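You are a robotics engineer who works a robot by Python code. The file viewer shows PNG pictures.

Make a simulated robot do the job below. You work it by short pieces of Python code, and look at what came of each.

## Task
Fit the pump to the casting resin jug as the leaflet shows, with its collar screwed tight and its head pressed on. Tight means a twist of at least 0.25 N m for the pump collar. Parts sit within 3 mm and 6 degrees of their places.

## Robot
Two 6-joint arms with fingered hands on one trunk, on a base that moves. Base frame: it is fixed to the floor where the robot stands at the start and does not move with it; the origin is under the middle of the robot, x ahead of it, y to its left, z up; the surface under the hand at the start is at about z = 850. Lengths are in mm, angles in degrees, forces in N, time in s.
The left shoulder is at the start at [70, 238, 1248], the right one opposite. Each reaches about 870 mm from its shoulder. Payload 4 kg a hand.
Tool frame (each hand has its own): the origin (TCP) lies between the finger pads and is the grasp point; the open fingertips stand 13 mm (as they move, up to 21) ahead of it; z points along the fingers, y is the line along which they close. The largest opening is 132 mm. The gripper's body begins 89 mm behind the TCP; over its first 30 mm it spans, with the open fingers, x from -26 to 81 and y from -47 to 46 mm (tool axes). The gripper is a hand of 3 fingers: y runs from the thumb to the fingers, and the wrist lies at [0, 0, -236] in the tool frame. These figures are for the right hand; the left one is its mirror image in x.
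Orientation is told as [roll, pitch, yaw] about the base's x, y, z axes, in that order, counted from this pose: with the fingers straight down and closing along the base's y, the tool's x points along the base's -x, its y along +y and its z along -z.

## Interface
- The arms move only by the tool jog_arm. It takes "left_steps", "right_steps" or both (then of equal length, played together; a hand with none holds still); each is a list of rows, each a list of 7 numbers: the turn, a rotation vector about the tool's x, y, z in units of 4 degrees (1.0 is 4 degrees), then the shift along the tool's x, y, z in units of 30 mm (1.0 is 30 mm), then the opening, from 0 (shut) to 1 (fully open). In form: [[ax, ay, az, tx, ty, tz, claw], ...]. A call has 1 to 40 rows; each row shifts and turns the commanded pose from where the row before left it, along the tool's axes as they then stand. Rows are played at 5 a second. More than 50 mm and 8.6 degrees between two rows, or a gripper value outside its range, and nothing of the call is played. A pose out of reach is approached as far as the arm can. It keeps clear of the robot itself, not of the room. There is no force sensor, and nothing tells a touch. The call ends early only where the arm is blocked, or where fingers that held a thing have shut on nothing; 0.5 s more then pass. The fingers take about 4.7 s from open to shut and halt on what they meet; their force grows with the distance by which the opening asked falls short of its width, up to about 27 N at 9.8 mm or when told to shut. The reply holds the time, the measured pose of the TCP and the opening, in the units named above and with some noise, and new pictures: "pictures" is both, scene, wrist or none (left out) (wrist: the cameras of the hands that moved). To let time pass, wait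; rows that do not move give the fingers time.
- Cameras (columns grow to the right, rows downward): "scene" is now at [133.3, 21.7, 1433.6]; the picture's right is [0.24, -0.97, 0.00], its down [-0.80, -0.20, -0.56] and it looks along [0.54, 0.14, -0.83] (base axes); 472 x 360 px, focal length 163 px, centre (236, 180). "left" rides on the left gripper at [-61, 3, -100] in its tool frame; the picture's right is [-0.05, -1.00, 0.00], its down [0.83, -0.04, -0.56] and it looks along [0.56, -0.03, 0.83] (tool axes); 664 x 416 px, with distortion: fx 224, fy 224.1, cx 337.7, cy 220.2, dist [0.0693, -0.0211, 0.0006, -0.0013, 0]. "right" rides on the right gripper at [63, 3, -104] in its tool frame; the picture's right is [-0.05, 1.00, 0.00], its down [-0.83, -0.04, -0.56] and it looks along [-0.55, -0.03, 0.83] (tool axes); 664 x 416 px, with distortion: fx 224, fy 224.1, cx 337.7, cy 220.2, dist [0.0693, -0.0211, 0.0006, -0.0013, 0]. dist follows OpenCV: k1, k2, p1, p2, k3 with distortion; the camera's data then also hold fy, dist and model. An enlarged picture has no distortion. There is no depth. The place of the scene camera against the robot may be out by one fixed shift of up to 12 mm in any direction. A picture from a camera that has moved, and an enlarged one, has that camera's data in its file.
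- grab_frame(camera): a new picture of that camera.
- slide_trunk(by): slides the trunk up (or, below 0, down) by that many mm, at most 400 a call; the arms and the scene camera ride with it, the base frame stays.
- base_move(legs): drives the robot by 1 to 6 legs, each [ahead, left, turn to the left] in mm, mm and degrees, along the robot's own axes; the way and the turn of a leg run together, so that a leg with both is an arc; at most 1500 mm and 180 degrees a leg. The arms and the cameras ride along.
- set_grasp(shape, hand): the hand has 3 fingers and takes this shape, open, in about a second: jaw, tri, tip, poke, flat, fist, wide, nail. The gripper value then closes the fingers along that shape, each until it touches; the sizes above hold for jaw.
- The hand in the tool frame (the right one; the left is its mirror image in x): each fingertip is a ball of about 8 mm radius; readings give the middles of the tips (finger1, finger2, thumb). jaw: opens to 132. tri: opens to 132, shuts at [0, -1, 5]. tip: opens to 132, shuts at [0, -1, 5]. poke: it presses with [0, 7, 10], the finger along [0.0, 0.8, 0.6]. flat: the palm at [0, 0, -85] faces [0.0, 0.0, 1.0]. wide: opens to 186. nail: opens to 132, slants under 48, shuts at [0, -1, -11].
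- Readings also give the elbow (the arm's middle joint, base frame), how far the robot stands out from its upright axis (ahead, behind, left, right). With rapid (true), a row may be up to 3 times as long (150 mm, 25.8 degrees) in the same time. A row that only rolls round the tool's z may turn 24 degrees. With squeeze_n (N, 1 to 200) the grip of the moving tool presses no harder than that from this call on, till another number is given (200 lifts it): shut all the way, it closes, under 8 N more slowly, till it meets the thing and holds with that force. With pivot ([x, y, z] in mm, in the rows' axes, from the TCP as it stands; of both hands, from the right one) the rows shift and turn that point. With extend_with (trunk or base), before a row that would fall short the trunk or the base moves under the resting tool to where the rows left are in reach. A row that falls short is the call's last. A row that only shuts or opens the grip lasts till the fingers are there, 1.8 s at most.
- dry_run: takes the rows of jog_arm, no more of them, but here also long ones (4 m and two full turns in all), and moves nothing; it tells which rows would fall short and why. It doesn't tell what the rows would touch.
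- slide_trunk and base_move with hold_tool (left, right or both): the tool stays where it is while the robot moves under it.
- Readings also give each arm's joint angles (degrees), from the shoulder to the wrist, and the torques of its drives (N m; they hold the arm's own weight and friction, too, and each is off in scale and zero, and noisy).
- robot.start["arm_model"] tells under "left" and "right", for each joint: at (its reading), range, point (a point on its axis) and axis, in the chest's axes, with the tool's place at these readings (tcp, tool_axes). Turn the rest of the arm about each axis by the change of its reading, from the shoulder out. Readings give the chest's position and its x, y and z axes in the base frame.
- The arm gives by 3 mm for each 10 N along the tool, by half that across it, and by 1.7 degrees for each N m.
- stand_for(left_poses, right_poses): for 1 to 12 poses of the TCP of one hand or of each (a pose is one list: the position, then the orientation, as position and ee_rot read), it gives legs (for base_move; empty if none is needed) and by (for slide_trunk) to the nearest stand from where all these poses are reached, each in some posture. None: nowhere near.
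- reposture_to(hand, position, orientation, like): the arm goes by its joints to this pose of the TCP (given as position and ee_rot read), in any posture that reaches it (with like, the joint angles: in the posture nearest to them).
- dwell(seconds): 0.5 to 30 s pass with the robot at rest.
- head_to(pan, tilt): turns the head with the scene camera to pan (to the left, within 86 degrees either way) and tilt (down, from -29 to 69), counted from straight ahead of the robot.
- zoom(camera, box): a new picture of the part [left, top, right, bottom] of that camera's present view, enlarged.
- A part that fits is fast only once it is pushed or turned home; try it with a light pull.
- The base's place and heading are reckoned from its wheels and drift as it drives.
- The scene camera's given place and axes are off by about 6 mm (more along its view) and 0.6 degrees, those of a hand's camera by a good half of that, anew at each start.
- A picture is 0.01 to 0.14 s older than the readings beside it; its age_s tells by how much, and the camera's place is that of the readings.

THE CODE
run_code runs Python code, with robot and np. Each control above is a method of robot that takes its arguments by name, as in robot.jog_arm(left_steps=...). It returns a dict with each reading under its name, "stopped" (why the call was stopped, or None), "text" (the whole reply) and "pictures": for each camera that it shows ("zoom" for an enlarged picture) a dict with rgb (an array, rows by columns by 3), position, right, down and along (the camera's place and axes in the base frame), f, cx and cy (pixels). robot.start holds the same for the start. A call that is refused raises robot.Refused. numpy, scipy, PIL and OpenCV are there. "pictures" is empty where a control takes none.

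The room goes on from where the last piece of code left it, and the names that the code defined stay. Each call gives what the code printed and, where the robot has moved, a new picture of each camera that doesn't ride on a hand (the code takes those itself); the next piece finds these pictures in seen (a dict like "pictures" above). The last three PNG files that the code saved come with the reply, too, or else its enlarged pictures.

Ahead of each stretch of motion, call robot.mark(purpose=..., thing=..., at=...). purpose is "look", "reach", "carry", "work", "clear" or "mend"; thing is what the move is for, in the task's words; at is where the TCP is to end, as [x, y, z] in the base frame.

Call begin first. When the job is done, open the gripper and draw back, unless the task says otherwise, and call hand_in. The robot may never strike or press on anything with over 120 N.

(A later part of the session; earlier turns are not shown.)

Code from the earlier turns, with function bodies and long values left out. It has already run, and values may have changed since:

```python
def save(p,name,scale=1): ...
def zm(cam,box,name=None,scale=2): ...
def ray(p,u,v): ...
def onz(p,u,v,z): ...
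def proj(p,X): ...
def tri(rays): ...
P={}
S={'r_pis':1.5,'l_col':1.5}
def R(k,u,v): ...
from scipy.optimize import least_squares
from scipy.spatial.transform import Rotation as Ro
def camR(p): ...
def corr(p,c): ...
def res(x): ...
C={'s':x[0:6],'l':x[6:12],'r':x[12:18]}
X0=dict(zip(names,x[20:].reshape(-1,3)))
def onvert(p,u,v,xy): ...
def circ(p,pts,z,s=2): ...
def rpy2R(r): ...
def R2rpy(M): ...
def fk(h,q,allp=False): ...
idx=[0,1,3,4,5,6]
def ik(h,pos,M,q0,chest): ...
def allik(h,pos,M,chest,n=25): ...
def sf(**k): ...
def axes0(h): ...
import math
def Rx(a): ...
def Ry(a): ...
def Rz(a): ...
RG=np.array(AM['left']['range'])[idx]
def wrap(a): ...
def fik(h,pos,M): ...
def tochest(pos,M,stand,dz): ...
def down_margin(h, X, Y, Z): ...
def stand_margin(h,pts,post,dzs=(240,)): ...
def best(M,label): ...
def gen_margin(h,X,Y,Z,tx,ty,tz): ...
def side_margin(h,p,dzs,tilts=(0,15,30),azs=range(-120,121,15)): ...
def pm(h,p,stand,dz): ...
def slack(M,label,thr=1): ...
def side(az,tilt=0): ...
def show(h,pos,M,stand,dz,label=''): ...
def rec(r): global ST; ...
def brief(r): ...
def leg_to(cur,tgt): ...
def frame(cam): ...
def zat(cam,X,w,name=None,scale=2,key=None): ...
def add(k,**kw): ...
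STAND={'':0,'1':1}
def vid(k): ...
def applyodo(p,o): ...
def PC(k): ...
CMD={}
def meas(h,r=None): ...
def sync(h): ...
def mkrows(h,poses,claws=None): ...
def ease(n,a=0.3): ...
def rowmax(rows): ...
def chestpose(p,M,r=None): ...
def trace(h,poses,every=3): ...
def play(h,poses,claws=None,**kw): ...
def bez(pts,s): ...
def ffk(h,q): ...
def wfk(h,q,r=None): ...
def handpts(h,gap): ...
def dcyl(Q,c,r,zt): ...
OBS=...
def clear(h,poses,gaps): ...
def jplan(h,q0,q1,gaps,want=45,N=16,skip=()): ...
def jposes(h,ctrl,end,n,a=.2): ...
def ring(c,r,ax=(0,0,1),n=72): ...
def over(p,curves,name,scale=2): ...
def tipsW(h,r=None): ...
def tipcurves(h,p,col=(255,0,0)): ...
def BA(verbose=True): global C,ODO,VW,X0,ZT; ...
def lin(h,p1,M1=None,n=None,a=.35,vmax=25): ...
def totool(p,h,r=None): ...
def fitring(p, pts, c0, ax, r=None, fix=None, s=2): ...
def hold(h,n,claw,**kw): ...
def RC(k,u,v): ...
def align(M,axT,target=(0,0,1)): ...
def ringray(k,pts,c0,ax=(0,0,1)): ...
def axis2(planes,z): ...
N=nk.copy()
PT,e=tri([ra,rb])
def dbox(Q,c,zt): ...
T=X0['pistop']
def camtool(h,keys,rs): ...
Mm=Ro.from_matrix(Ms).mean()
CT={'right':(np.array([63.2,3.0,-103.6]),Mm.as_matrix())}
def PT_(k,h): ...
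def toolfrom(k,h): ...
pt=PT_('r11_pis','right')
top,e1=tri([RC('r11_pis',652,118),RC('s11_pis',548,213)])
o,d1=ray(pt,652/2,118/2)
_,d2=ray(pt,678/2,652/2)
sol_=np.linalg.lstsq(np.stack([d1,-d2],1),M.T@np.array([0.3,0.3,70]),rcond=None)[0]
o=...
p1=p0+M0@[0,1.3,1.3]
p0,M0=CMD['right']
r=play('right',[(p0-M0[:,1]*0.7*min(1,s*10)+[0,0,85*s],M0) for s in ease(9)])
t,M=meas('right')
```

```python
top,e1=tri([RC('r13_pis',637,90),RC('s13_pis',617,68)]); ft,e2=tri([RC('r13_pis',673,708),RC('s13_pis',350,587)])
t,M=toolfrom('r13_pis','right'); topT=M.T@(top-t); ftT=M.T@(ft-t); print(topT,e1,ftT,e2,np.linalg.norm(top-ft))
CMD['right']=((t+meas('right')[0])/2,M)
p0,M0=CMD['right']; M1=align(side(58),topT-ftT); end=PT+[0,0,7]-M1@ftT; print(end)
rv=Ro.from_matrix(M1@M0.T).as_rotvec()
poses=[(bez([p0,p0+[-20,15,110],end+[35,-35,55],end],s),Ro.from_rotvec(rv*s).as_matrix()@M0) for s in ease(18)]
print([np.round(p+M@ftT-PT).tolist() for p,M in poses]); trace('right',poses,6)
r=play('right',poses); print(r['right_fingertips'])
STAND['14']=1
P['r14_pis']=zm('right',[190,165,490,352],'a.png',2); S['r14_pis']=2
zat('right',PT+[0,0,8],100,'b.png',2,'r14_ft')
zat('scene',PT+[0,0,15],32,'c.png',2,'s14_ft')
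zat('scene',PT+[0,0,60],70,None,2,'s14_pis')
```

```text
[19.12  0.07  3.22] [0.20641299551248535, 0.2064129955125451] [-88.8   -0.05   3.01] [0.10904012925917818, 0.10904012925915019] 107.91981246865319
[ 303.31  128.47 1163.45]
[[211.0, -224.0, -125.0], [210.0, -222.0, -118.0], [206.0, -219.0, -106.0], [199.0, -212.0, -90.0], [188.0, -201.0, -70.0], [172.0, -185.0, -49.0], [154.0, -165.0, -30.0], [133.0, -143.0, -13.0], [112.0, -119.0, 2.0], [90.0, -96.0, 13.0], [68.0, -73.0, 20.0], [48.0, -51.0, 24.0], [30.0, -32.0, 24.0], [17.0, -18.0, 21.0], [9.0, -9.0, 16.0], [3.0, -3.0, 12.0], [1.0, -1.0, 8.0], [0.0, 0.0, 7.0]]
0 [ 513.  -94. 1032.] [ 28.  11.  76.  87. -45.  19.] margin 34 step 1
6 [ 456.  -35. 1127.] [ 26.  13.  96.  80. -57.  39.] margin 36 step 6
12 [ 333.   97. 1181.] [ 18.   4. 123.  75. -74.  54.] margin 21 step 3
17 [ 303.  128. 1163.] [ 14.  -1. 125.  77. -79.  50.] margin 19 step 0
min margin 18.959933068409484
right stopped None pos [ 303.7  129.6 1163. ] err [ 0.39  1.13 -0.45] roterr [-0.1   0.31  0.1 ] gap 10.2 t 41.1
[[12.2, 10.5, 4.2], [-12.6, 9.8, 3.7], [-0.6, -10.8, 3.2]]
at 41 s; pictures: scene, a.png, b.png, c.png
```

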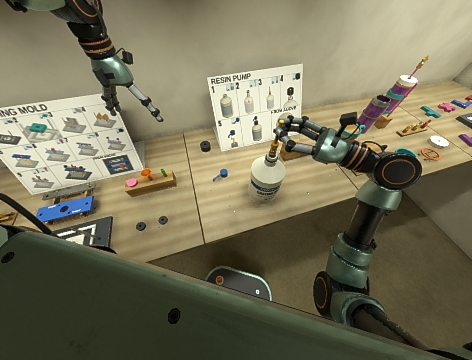

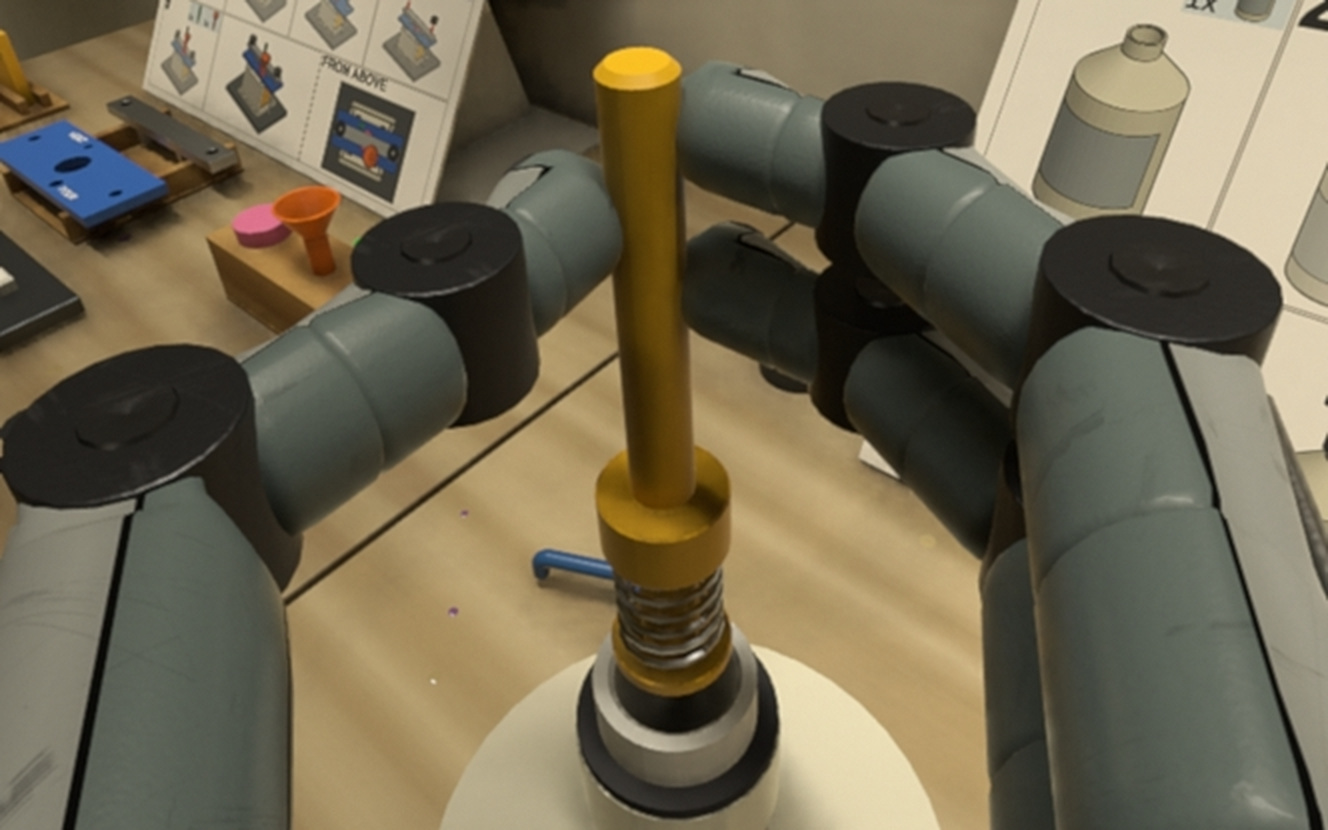

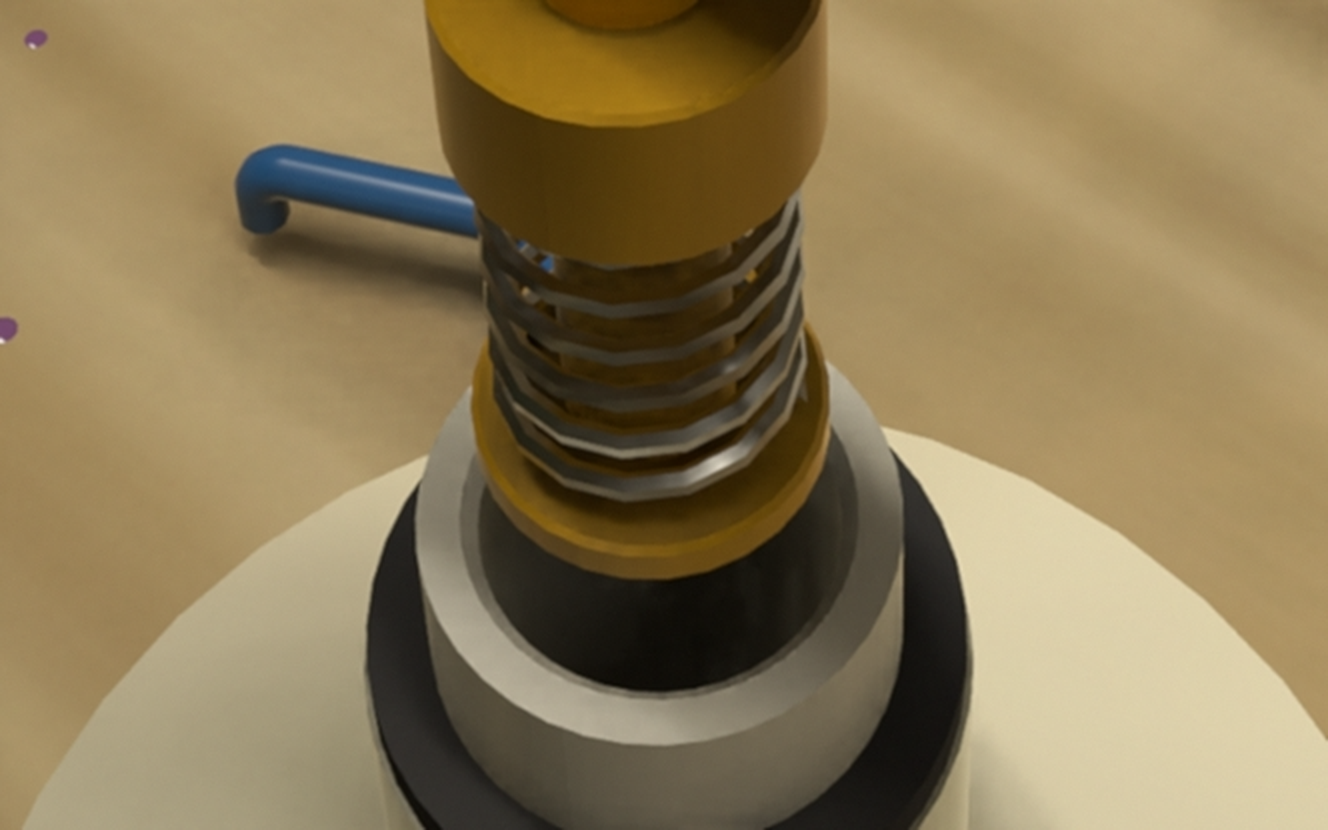

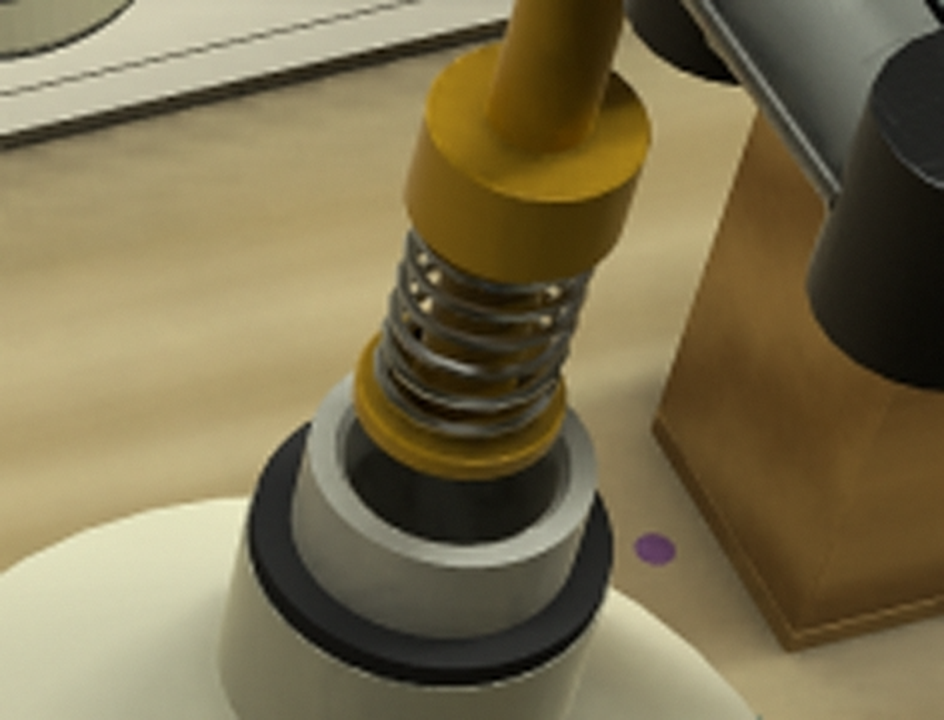

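```python
ra,r1=ringray('r14_ft',[(417,525),(903,515),(655,745),(470,660),(830,678),(445,425),(870,415)],PT)
rb,r2=ringray('s14_ft',[(307,445),(597,478),(470,567),(350,523),(560,542),(335,388),(575,418)],PT)
bore,e=tri([ra,rb]); print('bore',bore,e,r1,r2)
ra,r1=ringray('r14_ft',[(473,415),(830,415),(650,579),(520,525),(770,535)],PT+[0,0,7])
rb,r2=ringray('s14_ft',[(354,392),(564,420),(470,480),(385,448),(535,460)],PT+[0,0,7])
ft,e=tri([ra,rb]); print('foot',ft,e,r1,r2)
ra,r1=ringray('r14_pis',[(596,494),(731,490),(664,544),(615,528),(712,528),(625,452),(700,449)],PT+[0,0,45])
rb,r2=ringray('s14_ft',[(425,112),(651,135),(550,202),(460,170),(620,186),(470,53)],PT+[0,0,45])
dsc,e=tri([ra,rb]); print('disc',dsc,e,r1,r2)
```

```text
bore [ 304.3   131.28 1068.23] [0.3041738899286598, 0.3041738899286234] 14.472043944323058 14.480487488030755
foot [ 304.7   132.11 1076.31] [0.3134507397512647, 0.3134507397513878] 10.518099305302654 10.465762222018085
disc [ 304.93  131.87 1113.66] [0.4827395936294483, 0.48273959362954577] 10.375743268162964 10.485100265713674
at 41 s; pictures: none, as the robot has not moved
```

```python
p0,M0=CMD['right']; dxy=np.array([-0.45,-0.85,0])
zs=[-1,-3,-6,-9,-13,-19,-27,-36,-45,-53,-59,-63,-65]
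poses=[(p0+dxy*min(1,(i+1)/2)+[0,0,z],M0) for i,z in enumerate(zs)]
r=play('right',poses[:6]); print(r['right_fingertips'],r['right_joint torques'])
STAND['15']=1
P['r15_pis']=zm('right',[190,165,490,352],'a.png',2); S['r15_pis']=2
zat('scene',PT+[0,0,15],32,'b.png',2,'s15_ft')
zat('right',[560,235,900],90,'c.png',2)
```

```text
right stopped None pos [ 303.7  128.2 1143.9] err [ 0.84  0.58 -0.55] roterr [-0.11  0.3   0.  ] gap 10.2 t 42.7
[[12.2, 10.5, 4.2], [-12.6, 9.8, 3.7], [-0.6, -10.8, 3.2]] [10.68, 1.09, -0.43, 4.41, 0.81, 0.76, 0.09]
at 43 s; pictures: scene, a.png, b.png, c.png
```

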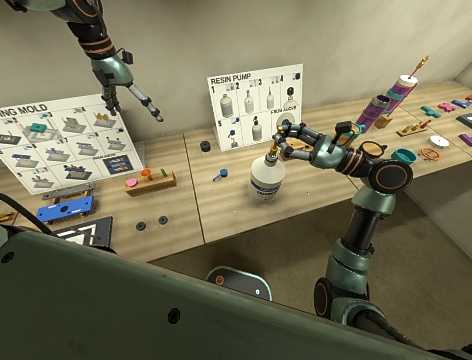

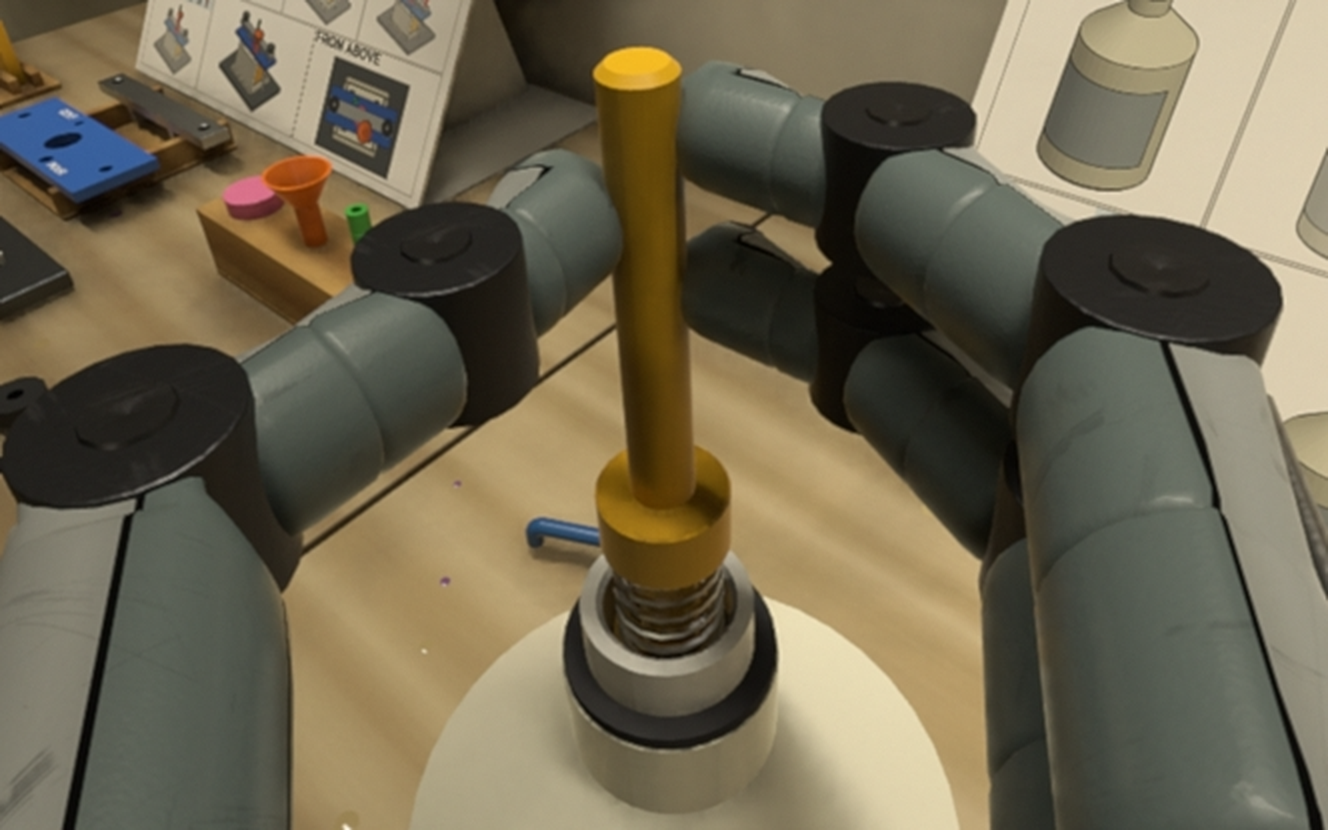

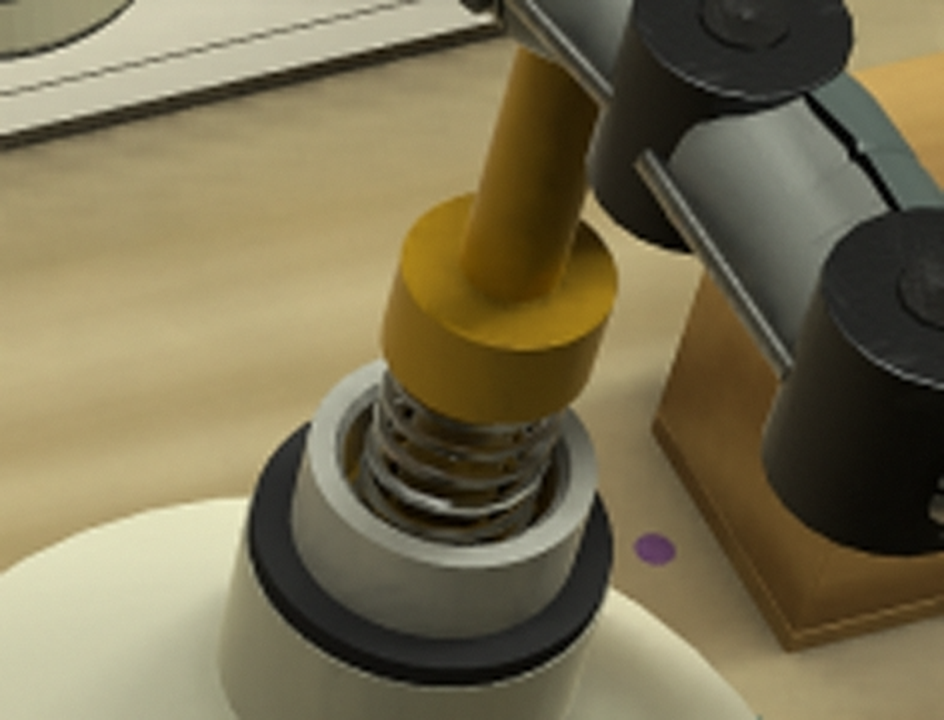

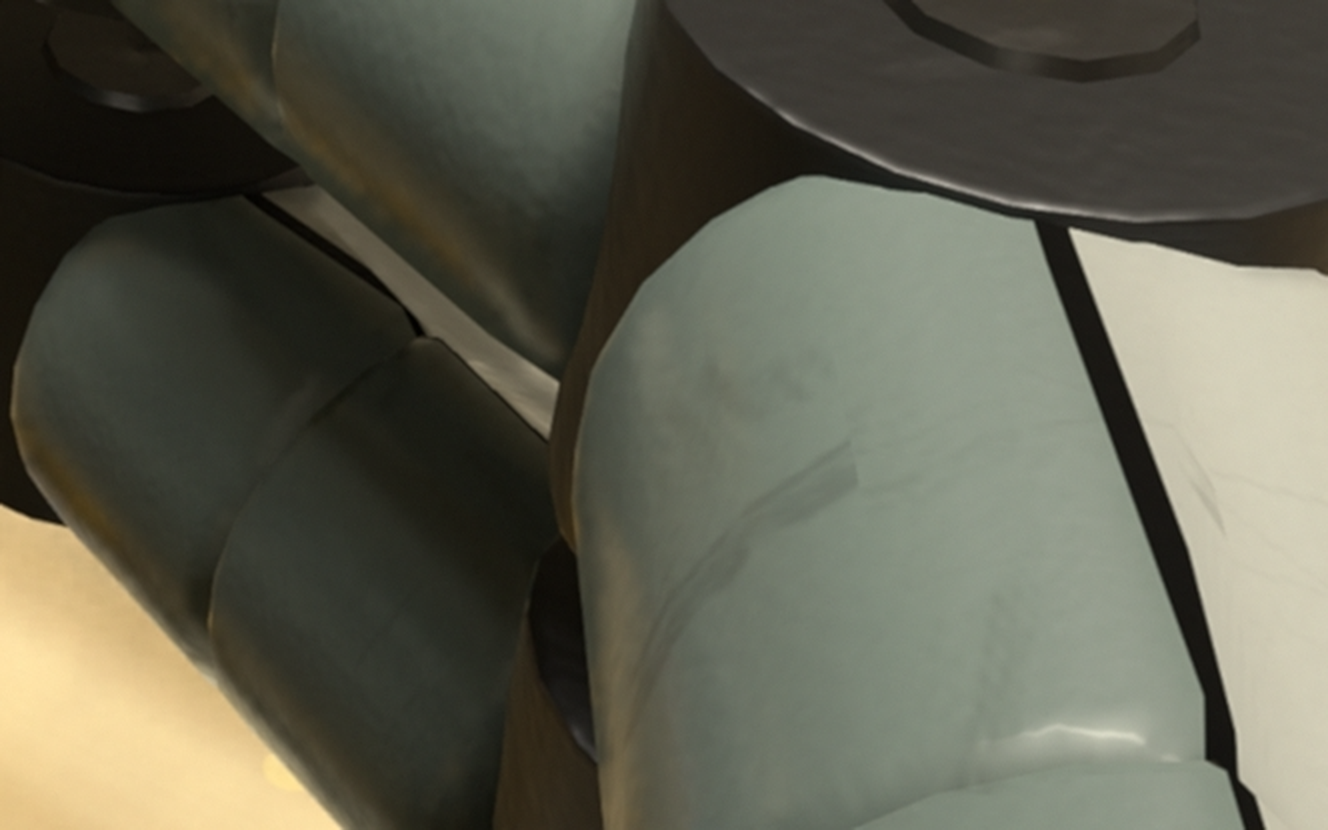

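```python
r=play('right',lin('right',CMD['right'][0]+[0,0,-42],n=8)); print(r['right_fingertips'],r['right_joint torques'])
STAND['16']=1
P['r16_pis']=zm('right',[190,165,490,352],'a.png',2); S['r16_pis']=2
zat('scene',PT+[0,0,25],45,'b.png',2,'s16_pis')
```

```text
right stopped None pos [ 303.6  128.5 1102.3] err [ 0.74  0.88 -0.15] roterr [-0.17  0.39  0.1 ] gap 10.2 t 44.6
[[12.2, 10.5, 4.2], [-12.6, 9.8, 3.7], [-0.6, -10.8, 3.2]] [9.61, 0.89, -0.44, 4.55, 0.92, 0.69, 0.02]
at 45 s; pictures: scene, a.png, b.png
```

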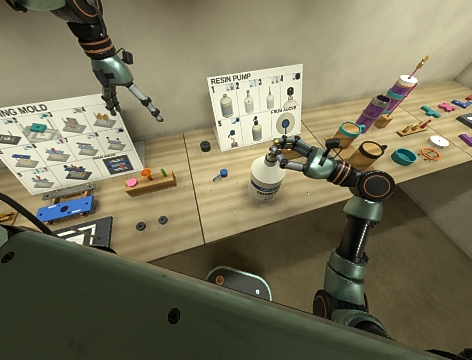

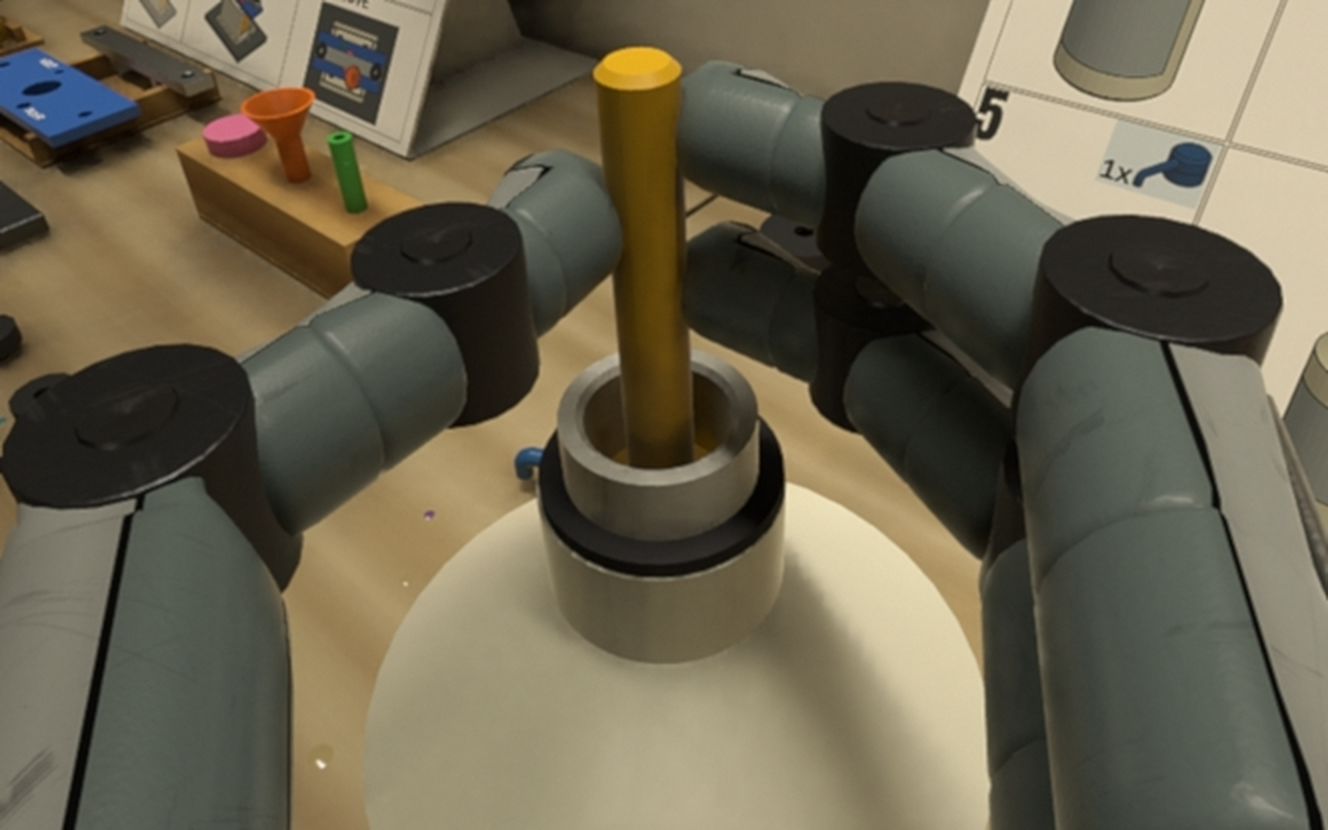

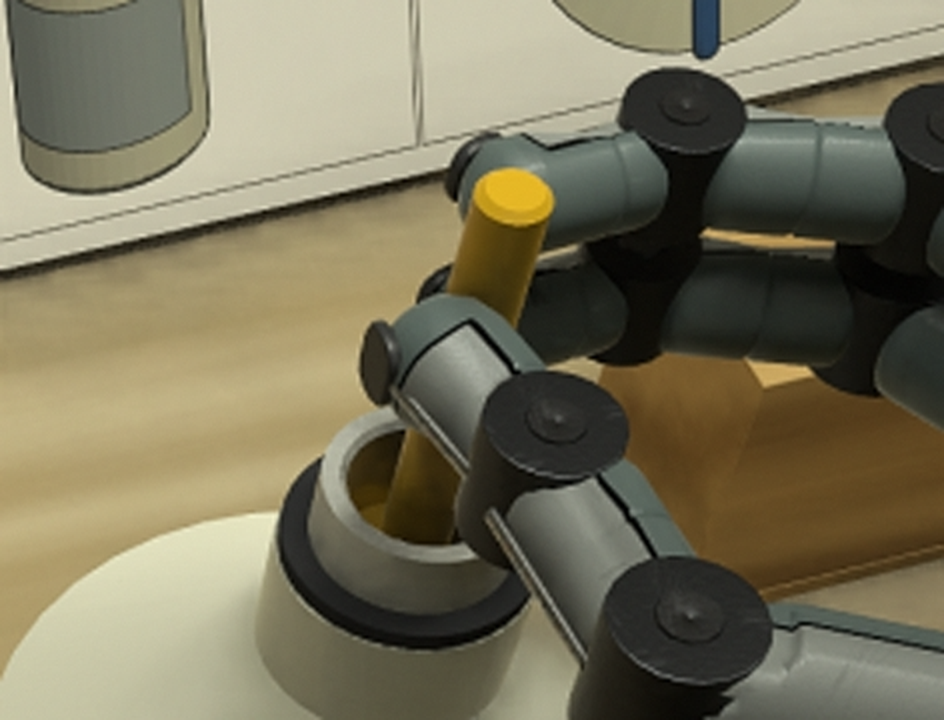

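```python
p0,M0=CMD['right']
r=play('right',[(p0+[0,0,z],M0) for z in (-2,-4,-4,-4,-4,-4)],np.array([4,4,10,16,22,26])/132); print(r['right_fingertips'],r['right_joint torques'])
STAND['17']=1
P['r17_pis']=zm('right',[190,165,490,352],'a.png',2); S['r17_pis']=2
zat('scene',PT+[0,0,25],45,'b.png',2,'s17_pis')
```

```text
right stopped None pos [ 302.3  129.4 1098.4] err [-0.56  1.78 -0.05] roterr [-0.14  0.3   0.  ] gap 24.5 t 46.8
[[11.6, 20.0, 6.3], [-11.9, 21.3, 5.1], [-0.7, -21.0, 3.9]] [9.96, 0.23, -0.06, 4.61, 0.84, 0.63, 0.07]
at 47 s; pictures: scene, a.png, b.png
```

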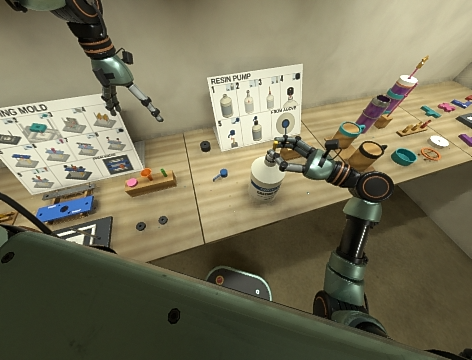

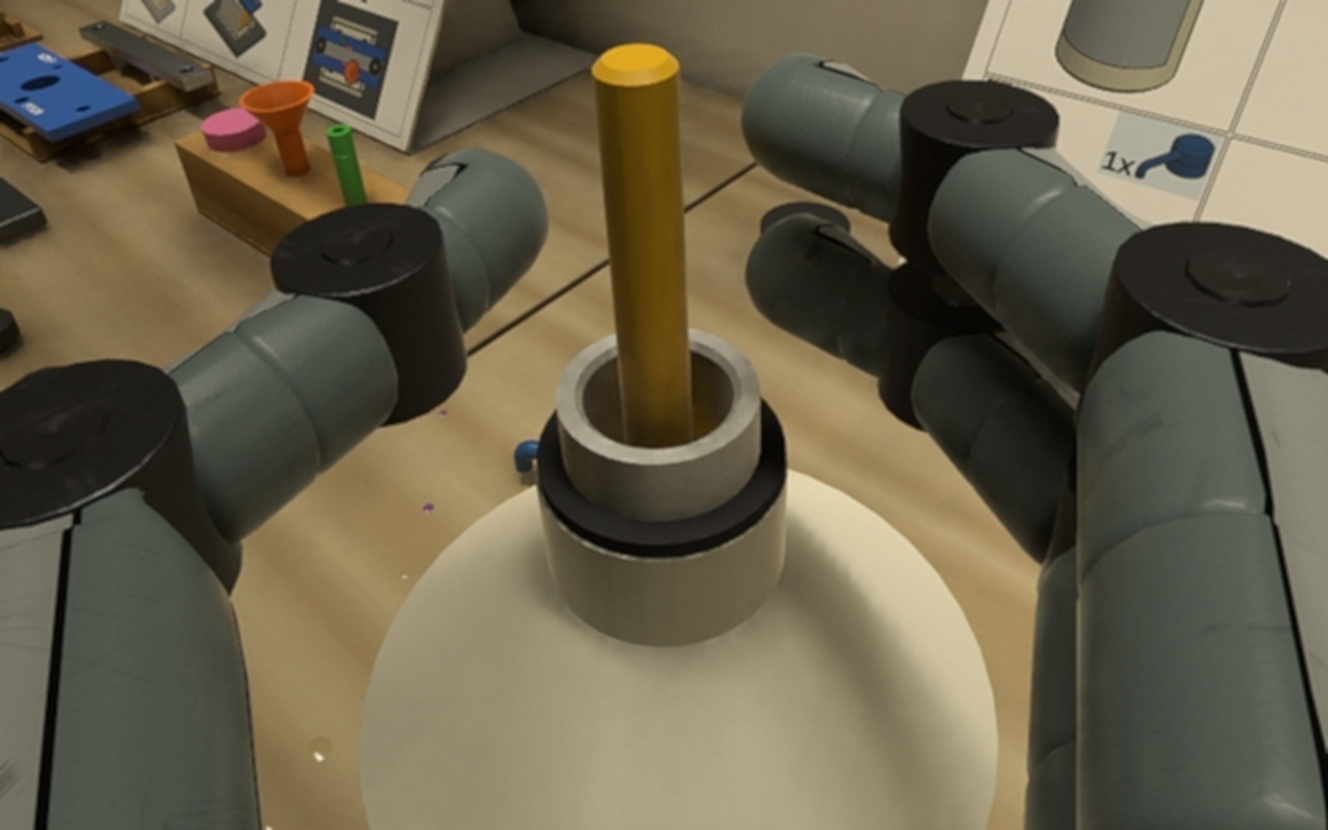

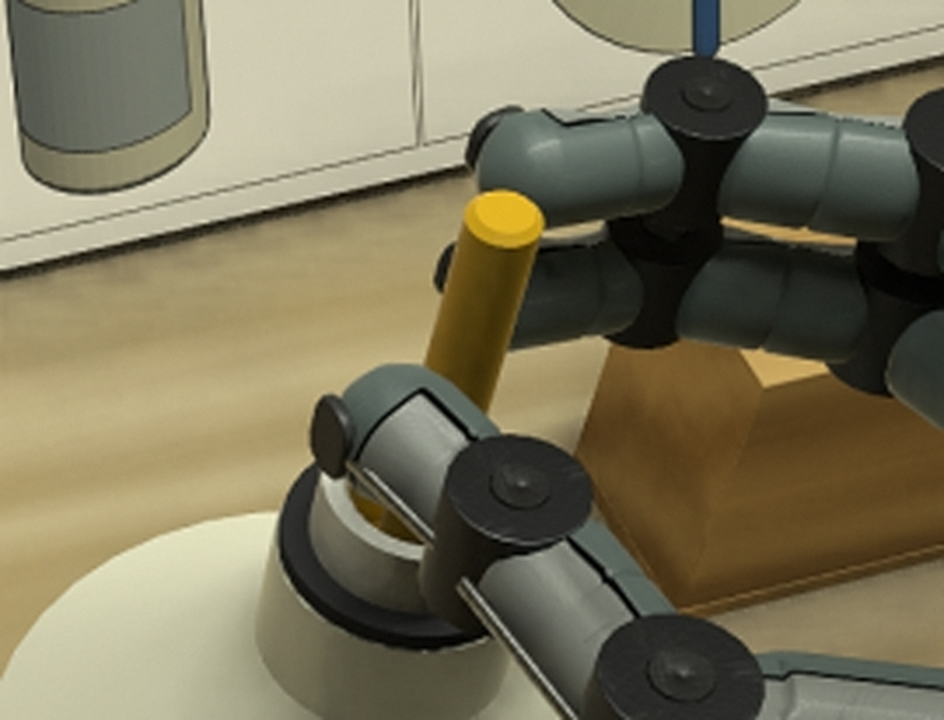

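```python
STOP,e=tri([RC('r17_pis',635,59),RC('s17_pis',504,214)]); print('stem top',STOP,e)
pt=PT_('r2_full','right')
for nm,(u,v),x in (('PIP',(1028,468),22),('DIP',(910,383),21),('tPIP',(332,553),10),('tDIP',(473,446),9)):
    o,d=ray(pt,u/2,v/2); print('gap70',nm,o+d*(x-o[0])/d[0])
pt=PT_('r9_pump','right')
for nm,(u,v),x in (('DIP',(1163,135),21),('tDIP',(199,298),9)):
    o,d=ray(pt,u/2,v/2); print('gap51',nm,o+d*(x-o[0])/d[0])
bx,by,hd=np.meshgrid(np.arange(-400,-150,5.),np.arange(100,650,5.),np.arange(-45,-9,5.),indexing='ij')
free=(0.96*bx+0.279*by)<=25
J=[304.5,131]
for lab,zz,tl in (('cam up',935,(17,)),('cam down',965,(30,))):
  for dz in (120,150,180,210):
    Mj=np.minimum(stand_margin('left',[J+[1142],J+[1060]],0,(dz,)),side_margin('right',J+[zz],(dz,),tl,range(20,91,5)))
    slack(np.where(hd==-15,Mj,-99),(lab,dz,'jug only'))
    slack(np.minimum(Mj,stand_margin('left',[[386,283,866]],0,(dz,))),'   with head')
```

```text
stem top [ 304.53  131.27 1119.37] [0.34645371341797754, 0.3464537134178882]
gap70 PIP [ 22.    53.89 -51.2 ]
gap70 DIP [ 21.   50.6 -20.4]
gap70 tPIP [ 10.   -56.39 -51.07]
gap70 tDIP [  9.   -45.64 -18.67]
gap51 DIP [ 21.    44.07 -19.14]
gap51 tDIP [  9.   -39.61 -19.01]
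('cam up', 120, 'jug only')
  hd -15.0 -400.0 170.0 slack 18 margin 3.1
   with head
  hd -45.0 -280.0 515.0 slack 14 margin 2.9
  hd -40.0 -270.0 495.0 slack 14 margin 4.7
  hd -35.0 -260.0 475.0 slack 14 margin 3.4
  hd -30.0 -295.0 405.0 slack 5 margin 1.2
('cam up', 150, 'jug only')
  hd -15.0 -340.0 255.0 slack 18 margin 3.5
   with head
  hd -45.0 -245.0 530.0 slack 16 margin 5.2
  hd -40.0 -235.0 510.0 slack 16 margin 4.4
  hd -35.0 -250.0 465.0 slack 11 margin 2.6
  hd -30.0 -275.0 410.0 slack 5 margin 1.1
('cam up', 180, 'jug only')
  hd -15.0 -355.0 210.0 slack 21 margin 5.6
   with head
  hd -45.0 -190.0 550.0 slack 22 margin 3.5
  hd -40.0 -220.0 500.0 slack 16 margin 3.1
  hd -35.0 -240.0 455.0 slack 10 margin 1.8
  hd -30.0 -260.0 400.0 slack 5 margin 1.3
('cam up', 210, 'jug only')
  hd -15.0 -330.0 225.0 slack 28 margin 4.9
   with head
  hd -45.0 -195.0 525.0 slack 21 margin 4.7
  hd -40.0 -225.0 470.0 slack 14 margin 3.0
  hd -35.0 -235.0 430.0 slack 10 margin 2.3
  hd -30.0 -250.0 380.0 slack 5 margin 1.2
('cam down', 120, 'jug only')
  hd -15.0 -400.0 170.0 slack 18 margin 3.1
   with head
  hd -45.0 -280.0 515.0 slack 14 margin 4.3
  hd -40.0 -270.0 495.0 slack 14 margin 4.7
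  hd -35.0 -260.0 475.0 slack 14 margin 3.4
  hd -30.0 -295.0 405.0 slack 5 margin 1.2
('cam down', 150, 'jug only')
  hd -15.0 -390.0 165.0 slack 18 margin 3.1
   with head
  hd -45.0 -245.0 530.0 slack 16 margin 5.2
  hd -40.0 -235.0 510.0 slack 16 margin 4.4
  hd -35.0 -250.0 465.0 slack 11 margin 2.6
  hd -30.0 -275.0 410.0 slack 5 margin 1.1
('cam down', 180, 'jug only')
  hd -15.0 -355.0 210.0 slack 21 margin 5.6
   with head
  hd -45.0 -190.0 550.0 slack 22 margin 3.5
  hd -40.0 -220.0 500.0 slack 16 margin 3.1
  hd -35.0 -240.0 455.0 slack 10 margin 1.8
  hd -30.0 -260.0 400.0 slack 5 margin 1.3
('cam down', 210, 'jug only')
  hd -15.0 -330.0 225.0 slack 28 margin 4.9
   with head
  hd -45.0 -195.0 525.0 slack 21 margin 4.7
  hd -40.0 -225.0 470.0 slack 14 margin 3.0
  hd -35.0 -235.0 430.0 slack 10 margin 2.3
  hd -30.0 -250.0 380.0 slack 5 margin 1.2
at 47 s; pictures: none, as the robot has not moved
```

```python
l5=PC('l5_full'); sN=corr(frame('scene'),C['s']); r2=PC('r2_full')
mb,e=tri([ray(l5,559/2,281/2),ray(r2,146/2,434/2)]); print('mold leaflet bottom right',mb,e)
mt,e=tri([ray(sN,119,91),ray(r2,140/2,149/2)]); print('top right',mt,e)
print(tri([ray(sN,206,77),ray(r2,433/2,138/2)]),tri([ray(sN,302.5,62.5),ray(r2,934/2,110/2)]))
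print('bottom edge',onz(l5,400/2,368/2,850))
u_=np.array([-.279,.96,0]); n_=np.array([.96,.279,0])
LF2=np.array([mb+a*u_*560+b*np.array([146,43,260]) for a in np.linspace(0,1,40) for b in np.linspace(0,1,25)])
OBS['leaflet2']=lambda Q:np.linalg.norm(Q[:,None]-LF2[None],axis=2).min(1)
OBS.pop('piston',None)
OBS['jug']=lambda Q:np.minimum.reduce([dcyl(Q,N,56,1000),dcyl(Q,N,38,1020),dcyl(Q,N,19,1057),dcyl(Q,N,14.5,1068),dcyl(Q,N,5,1120)])
OBS['moldparts']=lambda Q:np.linalg.norm(np.stack([np.maximum(330-Q@u_,0),np.maximum(Q@n_-560,0),np.maximum(200-Q@n_,0),np.maximum(Q[:,2]-980,0)]),axis=0)
qL=np.array(ST['left_joint angles'])[idx]; CO=X0['collar']; print(CO)
def jline(h,q0,q1,n=41):
    L=[wfk(h,q0+(q1-q0)*s) for s in np.linspace(0,1,n)]; Pp=np.array([l[0] for l in L]); a,b=Pp[0],Pp[-1]
    tt=np.clip((Pp-a)@(b-a)/((b-a)@(b-a)),0,1); dev=np.linalg.norm(Pp-a-np.outer(tt,b-a),axis=1).max()
    return L,dev,min(a[2],b[2])-Pp[:,2].min()
for pos in ([CO[0]-10,CO[1]+5,980],[480,400,1000],[430,450,1020],[380,500,1020],[300,560,1020]):
    for yaw in (60,-15,-100):
        s=[x for x in fik('left',*chestpose(pos,rpy2R([0,0,yaw]))) if x[0][1]<90 and x[0][4]<0]
        if not s: continue
        q1,m,_=s[0]; L,dev,sink=jline('left',qL,q1)
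        print(pos,yaw,np.round(q1),'m %.0f dev %.0f sink %.0f'%(m.min(),dev,sink),{k:v[0] for k,v in clear('left',[l[:2] for l in L],132).items() if v[0]<100})
```

```text
mold leaflet bottom right [414.69 632.6  855.98] [1.089416380916533, 1.0894163809164694]
top right [ 549.5   635.62 1118.92] [4.299419240965596, 4.299419240965567]
(array([ 664.43,  348.07, 1115.64]), [0.005696958827669017, 0.0056969588280657985]) (array([ 792.18,  -57.17, 1115.1 ]), [0.6623423939712111, 0.6623423939710282])
bottom edge [368.24 801.37 850.  ]
[543.33 376.66 878.63]
[np.float64(533.3264769249811), np.float64(381.6628895728353), 980] 60 [  54.    7.   66.    5. -120.  162.] m -5 dev 409 sink 22 {'leaflet': 7, 'bench': 91, 'leaflet2': -20, 'moldparts': 31}
[np.float64(533.3264769249811), np.float64(381.6628895728353), 980] -15 [  54.    7.   66.    5. -120.   87.] m -5 dev 409 sink 22 {'leaflet': 35, 'bench': 72, 'leaflet2': -20, 'moldparts': 87}
[np.float64(533.3264769249811), np.float64(381.6628895728353), 980] -100 [  54.    7.   66.    5. -120.    2.] m -5 dev 409 sink 22 {'leaflet': 19, 'bench': 81, 'leaflet2': -20, 'moldparts': 35}
[480, 400, 1000] 60 [  46.    9.   85.    9. -131.  164.] m -16 dev 360 sink 18 {'leaflet': 55, 'leaflet2': -12, 'moldparts': -4}
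[480, 400, 1000] -15 [  46.    9.   85.    9. -131.   89.] m -16 dev 360 sink 18 {'leaflet': 94, 'bench': 97, 'leaflet2': -7, 'moldparts': 36}
[480, 400, 1000] -100 [  46.    9.   85.    9. -131.    4.] m -16 dev 360 sink 18 {'leaflet': 60, 'leaflet2': -11, 'moldparts': -8}
[430, 450, 1020] 60 [  40.   19.  100.   23. -139.  170.] m -24 dev 327 sink 11 {'leaflet2': -15, 'moldparts': 8}
[430, 450, 1020] -15 [  40.   19.  100.   23. -139.   95.] m -24 dev 327 sink 11 {'leaflet2': -8, 'moldparts': 12}
[430, 450, 1020] -100 [  40.   19.  100.   23. -139.   10.] m -24 dev 327 sink 11 {'leaflet2': -2, 'moldparts': 1}
[380, 500, 1020] 60 [  31.   35.  112.   47. -137. -176.] m -22 dev 283 sink 4 {'leaflet2': -2, 'moldparts': 6}
[380, 500, 1020] -15 [  31.   35.  112.   47. -137.  109.] m -22 dev 283 sink 4 {'leaflet2': -3, 'moldparts': 10}
[380, 500, 1020] -100 [  31.   35.  112.   47. -137.   24.] m -22 dev 283 sink 4 {'leaflet2': 3, 'moldparts': 8}
at 47 s; pictures: none, as the robot has not moved
```

```python
wallp=onz(r2,1200/2,427/2,850); print('wall',wallp@n_)
OBS['wall']=lambda Q:wallp@n_-Q@n_
rp,rM=CMD['right']; RH=rp-70*rM[:,2]+handpts('right',60)[:,:3]@rM.T
OBS['righthand']=lambda Q:np.linalg.norm(Q[:,None]-RH[None],axis=2).min(1)-30
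Mc=rpy2R([0,0,60]); preC=np.array([CO[0]-1,CO[1],925])
q2=[x for x in fik('left',*chestpose(preC,Mc)) if x[0][1]<90 and x[0][4]<0][0][0]; print(q2)
def cost(x):
    qm=x[:6]; r=[]
    qs=[qL+(qm-qL)*s for s in np.linspace(0,1,13)]+[bez([qm,x[6:],q2],s) for s in np.linspace(0,1,9)[1:]]
    pp=[wfk('left',q)[:2] for q in qs]; Pp=np.array([p for p,_ in pp])
    r+=list(np.sqrt(np.linalg.norm(np.diff(Pp,axis=0),axis=1)+.1)); r+=list(np.sqrt(np.linalg.norm(np.diff(np.array(qs),axis=0),axis=1)*.7+.1))
    for i,(q,(p,M)) in enumerate(zip(qs,pp)):
        if i==0: continue
        r+=list(np.maximum(0,4-np.minimum(q-RG[:,0],RG[:,1]-q)))
        H=handpts('left',132 if i<14 else 132-(i-13)*9); Q=p+H[:,:3]@M.T
        for k,g in OBS.items(): r.append(max(0,(65 if i<17 else 30)-(g(Q)-H[:,3]).min())/1.5)
    a,b=Pp[0],Pp[12]; tt=np.clip((Pp[:13]-a)@(b-a)/((b-a)@(b-a)),0,1); dev=np.linalg.norm(Pp[:13]-a-np.outer(tt,b-a),axis=1).max()
    r+=[max(0,dev-175),max(0,min(a[2],b[2])-Pp[:13,2].min()-35),max(0,qm[1]-65)*3,max(0,qm[4]+20)*3]
    return np.array(r)
for g0 in ([10,30,115,-10,-50,60],[0,60,125,10,-30,20]):
    s=least_squares(cost,np.r_[g0,(np.array(g0)+q2)/2],max_nfev=30); qm=s.x[:6]; L,dev,sink=jline('left',qL,qm)
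    print(2*s.cost,np.round(s.x),'dev',dev,'sink',sink,L[-1][0],L[-1][1][:,2]); print(clear('left',[l[:2] for l in L],132))
    print([np.round(l[0]).tolist() for l in L[::5]]); print([np.round(l[2]).tolist() for l in L[::10]])
```

```text
wall 776.2088033009535
[  51.53    6.3    59.79    4.16 -111.31  161.81]
780.5817259315469 [  -3.   47.  118.    5.  -21.   74.   17.   18.  144.   19. -109.  114.] dev 39.600914512383085 sink 0.0 [ 536.94  443.76 1095.15] [ 0.93 -0.37  0.  ]
{'jug': (257, 19), 'mugs': (629, 40), 'leaflet': (106, 40), 'bench': (173, 40), 'block': (385, 40), 'leaflet2': (108, 0), 'moldparts': (61, 38), 'wall': (86, 26), 'righthand': (326, 20)}
[[418.0, 536.0, 1123.0], [433.0, 502.0, 1103.0], [452.0, 470.0, 1102.0], [473.0, 449.0, 1113.0], [495.0, 441.0, 1127.0], [514.0, 444.0, 1136.0], [528.0, 451.0, 1134.0], [536.0, 454.0, 1119.0], [537.0, 444.0, 1095.0]]
[[140.0, 623.0, 1482.0], [120.0, 722.0, 1394.0], [95.0, 771.0, 1274.0], [72.0, 762.0, 1144.0], [55.0, 696.0, 1030.0]]
789.5904398217144 [  -2.   47.  116.    2.  -20.   30.   16.   20.  142.   19. -100.   99.] dev 39.65798546483796 sink 0.0 [ 548.1   454.34 1101.61] [ 0.94 -0.34  0.03]
{'jug': (261, 40), 'mugs': (642, 28), 'leaflet': (142, 40), 'bench': (171, 40), 'block': (411, 25), 'leaflet2': (108, 1), 'moldparts': (63, 13), 'wall': (65, 30), 'righthand': (338, 40)}
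[[418.0, 536.0, 1123.0], [435.0, 504.0, 1105.0], [455.0, 474.0, 1105.0], [478.0, 455.0, 1116.0], [501.0, 448.0, 1131.0], [521.0, 451.0, 1140.0], [536.0, 459.0, 1139.0], [546.0, 463.0, 1125.0], [548.0, 454.0, 1102.0]]
[[140.0, 623.0, 1482.0], [119.0, 722.0, 1394.0], [95.0, 772.0, 1273.0], [74.0, 761.0, 1142.0], [59.0, 693.0, 1028.0]]
at 47 s; pictures: none, as the robot has not moved
```

```python
def leftM(az,tilt,roll): return side(az,tilt)@Rz(math.radians(roll))
print(R2rpy(leftM(-20,90,100)))
for pos,az,tl,ro in (([525,435,1075],-20,20,160),([520,430,1060],-20,35,150),([515,425,1040],-20,45,140)):
    Mm_=leftM(az,tl,ro); qm=[x for x in fik('left',*chestpose(pos,Mm_)) if x[0][1]<90 and x[0][4]<0][0][0]
    L,dev,sink=jline('left',qL,qm); print(np.round(qm),dev,sink,{k:v for k,v in clear('left',[l[:2] for l in L],132).items() if v[0]<150})
    pp=[(bez([pos,np.array(pos)+[0,-20,-60],preC+[-8,8,25],preC],s),leftM(az,tl+(90-tl)*s,ro+(100-ro)*s)) for s in ease(14)]
    print({k:v for k,v in clear('left',pp,np.linspace(132,66,14)).items() if v[0]<150}); trace('left',pp,4)
```

```text
[ 0.  0. 60.]
[  5.  47. 123.  27. -51. 136.] 110.19934820817737 0.0 {'leaflet': (118, 38), 'leaflet2': (108, 0), 'moldparts': (80, 40), 'wall': (57, 33)}
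{'leaflet': (15, 12), 'bench': (65, 12), 'leaflet2': (141, 0), 'moldparts': (24, 6), 'wall': (81, 13)}
0 [ 525.  434. 1073.] [ -37.  134.  123.  -22.  -43. -101.] margin 13 step 106
4 [ 527.  415. 1022.] [-40. 151. 116.  -7. -24. -78.] margin -4 step 8
8 [535. 389. 957.] [-52. 168.  91.  -7.  16. -37.] margin -21 step 11
12 [542. 377. 926.] [-68. 174.  61.  -3.  50. -20.] margin -27 step 5
13 [542. 377. 925.] [-69. 174.  60.  -3.  51. -19.] margin -27 step 2
min margin -26.70284925105443
[ 16.  39. 121.  34. -75. 136.] 180.00250050136833 0.0 {'leaflet': (106, 39), 'leaflet2': (77, 34), 'moldparts': (66, 40), 'wall': (25, 30)}
{'leaflet': (15, 12), 'bench': (65, 12), 'leaflet2': (144, 0), 'moldparts': (24, 5), 'wall': (81, 13)}
0 [ 520.  429. 1058.] [-33. 141. 120.  -3. -26. -98.] margin 6 step 89
4 [ 523.  411. 1010.] [-40. 156. 110.  10.  -9. -82.] margin -9 step 7
8 [534. 388. 953.] [-54. 169.  86.  -6.  23. -34.] margin -22 step 9
12 [542. 377. 926.] [-68. 174.  61.  -3.  50. -19.] margin -27 step 4
13 [542. 377. 925.] [-69. 174.  60.  -3.  51. -19.] margin -27 step 1
min margin -26.70284925105443
[ 22.  32. 117.  33. -89. 140.] 216.88979762952178 0.0 {'leaflet': (91, 39), 'bench': (141, 40), 'leaflet2': (42, 33), 'moldparts': (39, 40), 'wall': (3, 21)}
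{'leaflet': (15, 12), 'bench': (65, 12), 'leaflet2': (148, 0), 'moldparts': (19, 3), 'wall': (81, 13)}
0 [ 515.  424. 1038.] [-35. 148. 116.  11. -16. -94.] margin -1 step 79
4 [519. 407. 994.] [ -43.  160.  106.   79.   -3. -140.] margin -13 step 54
8 [533. 387. 949.] [-56. 170.  83.  -5.  28. -31.] margin -23 step 7
12 [542. 377. 926.] [-68. 174.  61.  -3.  50. -19.] margin -27 step 3
13 [542. 377. 925.] [-69. 174.  60.  -3.  51. -19.] margin -27 step 1
min margin -26.70284925105443
at 47 s; pictures: none, as the robot has not moved
```

```python
p0,M0=CMD['right']; e=p0-75*M0[:,2]
robot.mark(purpose='clear',thing='piston',at=e.tolist())
r=play('right',lin('right',e,n=6),np.linspace(32,60,6)/132)
STAND['18']=1
P['r18_pis']=zm('right',[215,100,465,256],'a.png',2); S['r18_pis']=2
qm=np.array([-1,46,119,10,-28,95.]); L,dev,sink=jline('left',qL,qm); print(dev,sink,clear('left',[l[:2] for l in L],132))
pm_,Mm_=L[-1][:2]; print(pm_,R2rpy(Mm_))
```

```text
right stopped None pos [ 262.8   63.9 1097.6] err [-0.32 -0.11 -0.71] roterr [-0.1  0.2  0. ] gap 58.8 t 48.4
53.54328744312021 0.0 {'jug': (262, 40), 'mugs': (610, 40), 'leaflet': (101, 40), 'bench': (192, 37), 'block': (370, 40), 'leaflet2': (108, 0), 'moldparts': (70, 10), 'wall': (77, 39), 'righthand': (330, 18)}
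[ 542.76  443.84 1093.36] [  83.36  -57.81 -103.83]
at 48 s; pictures: scene, a.png
```

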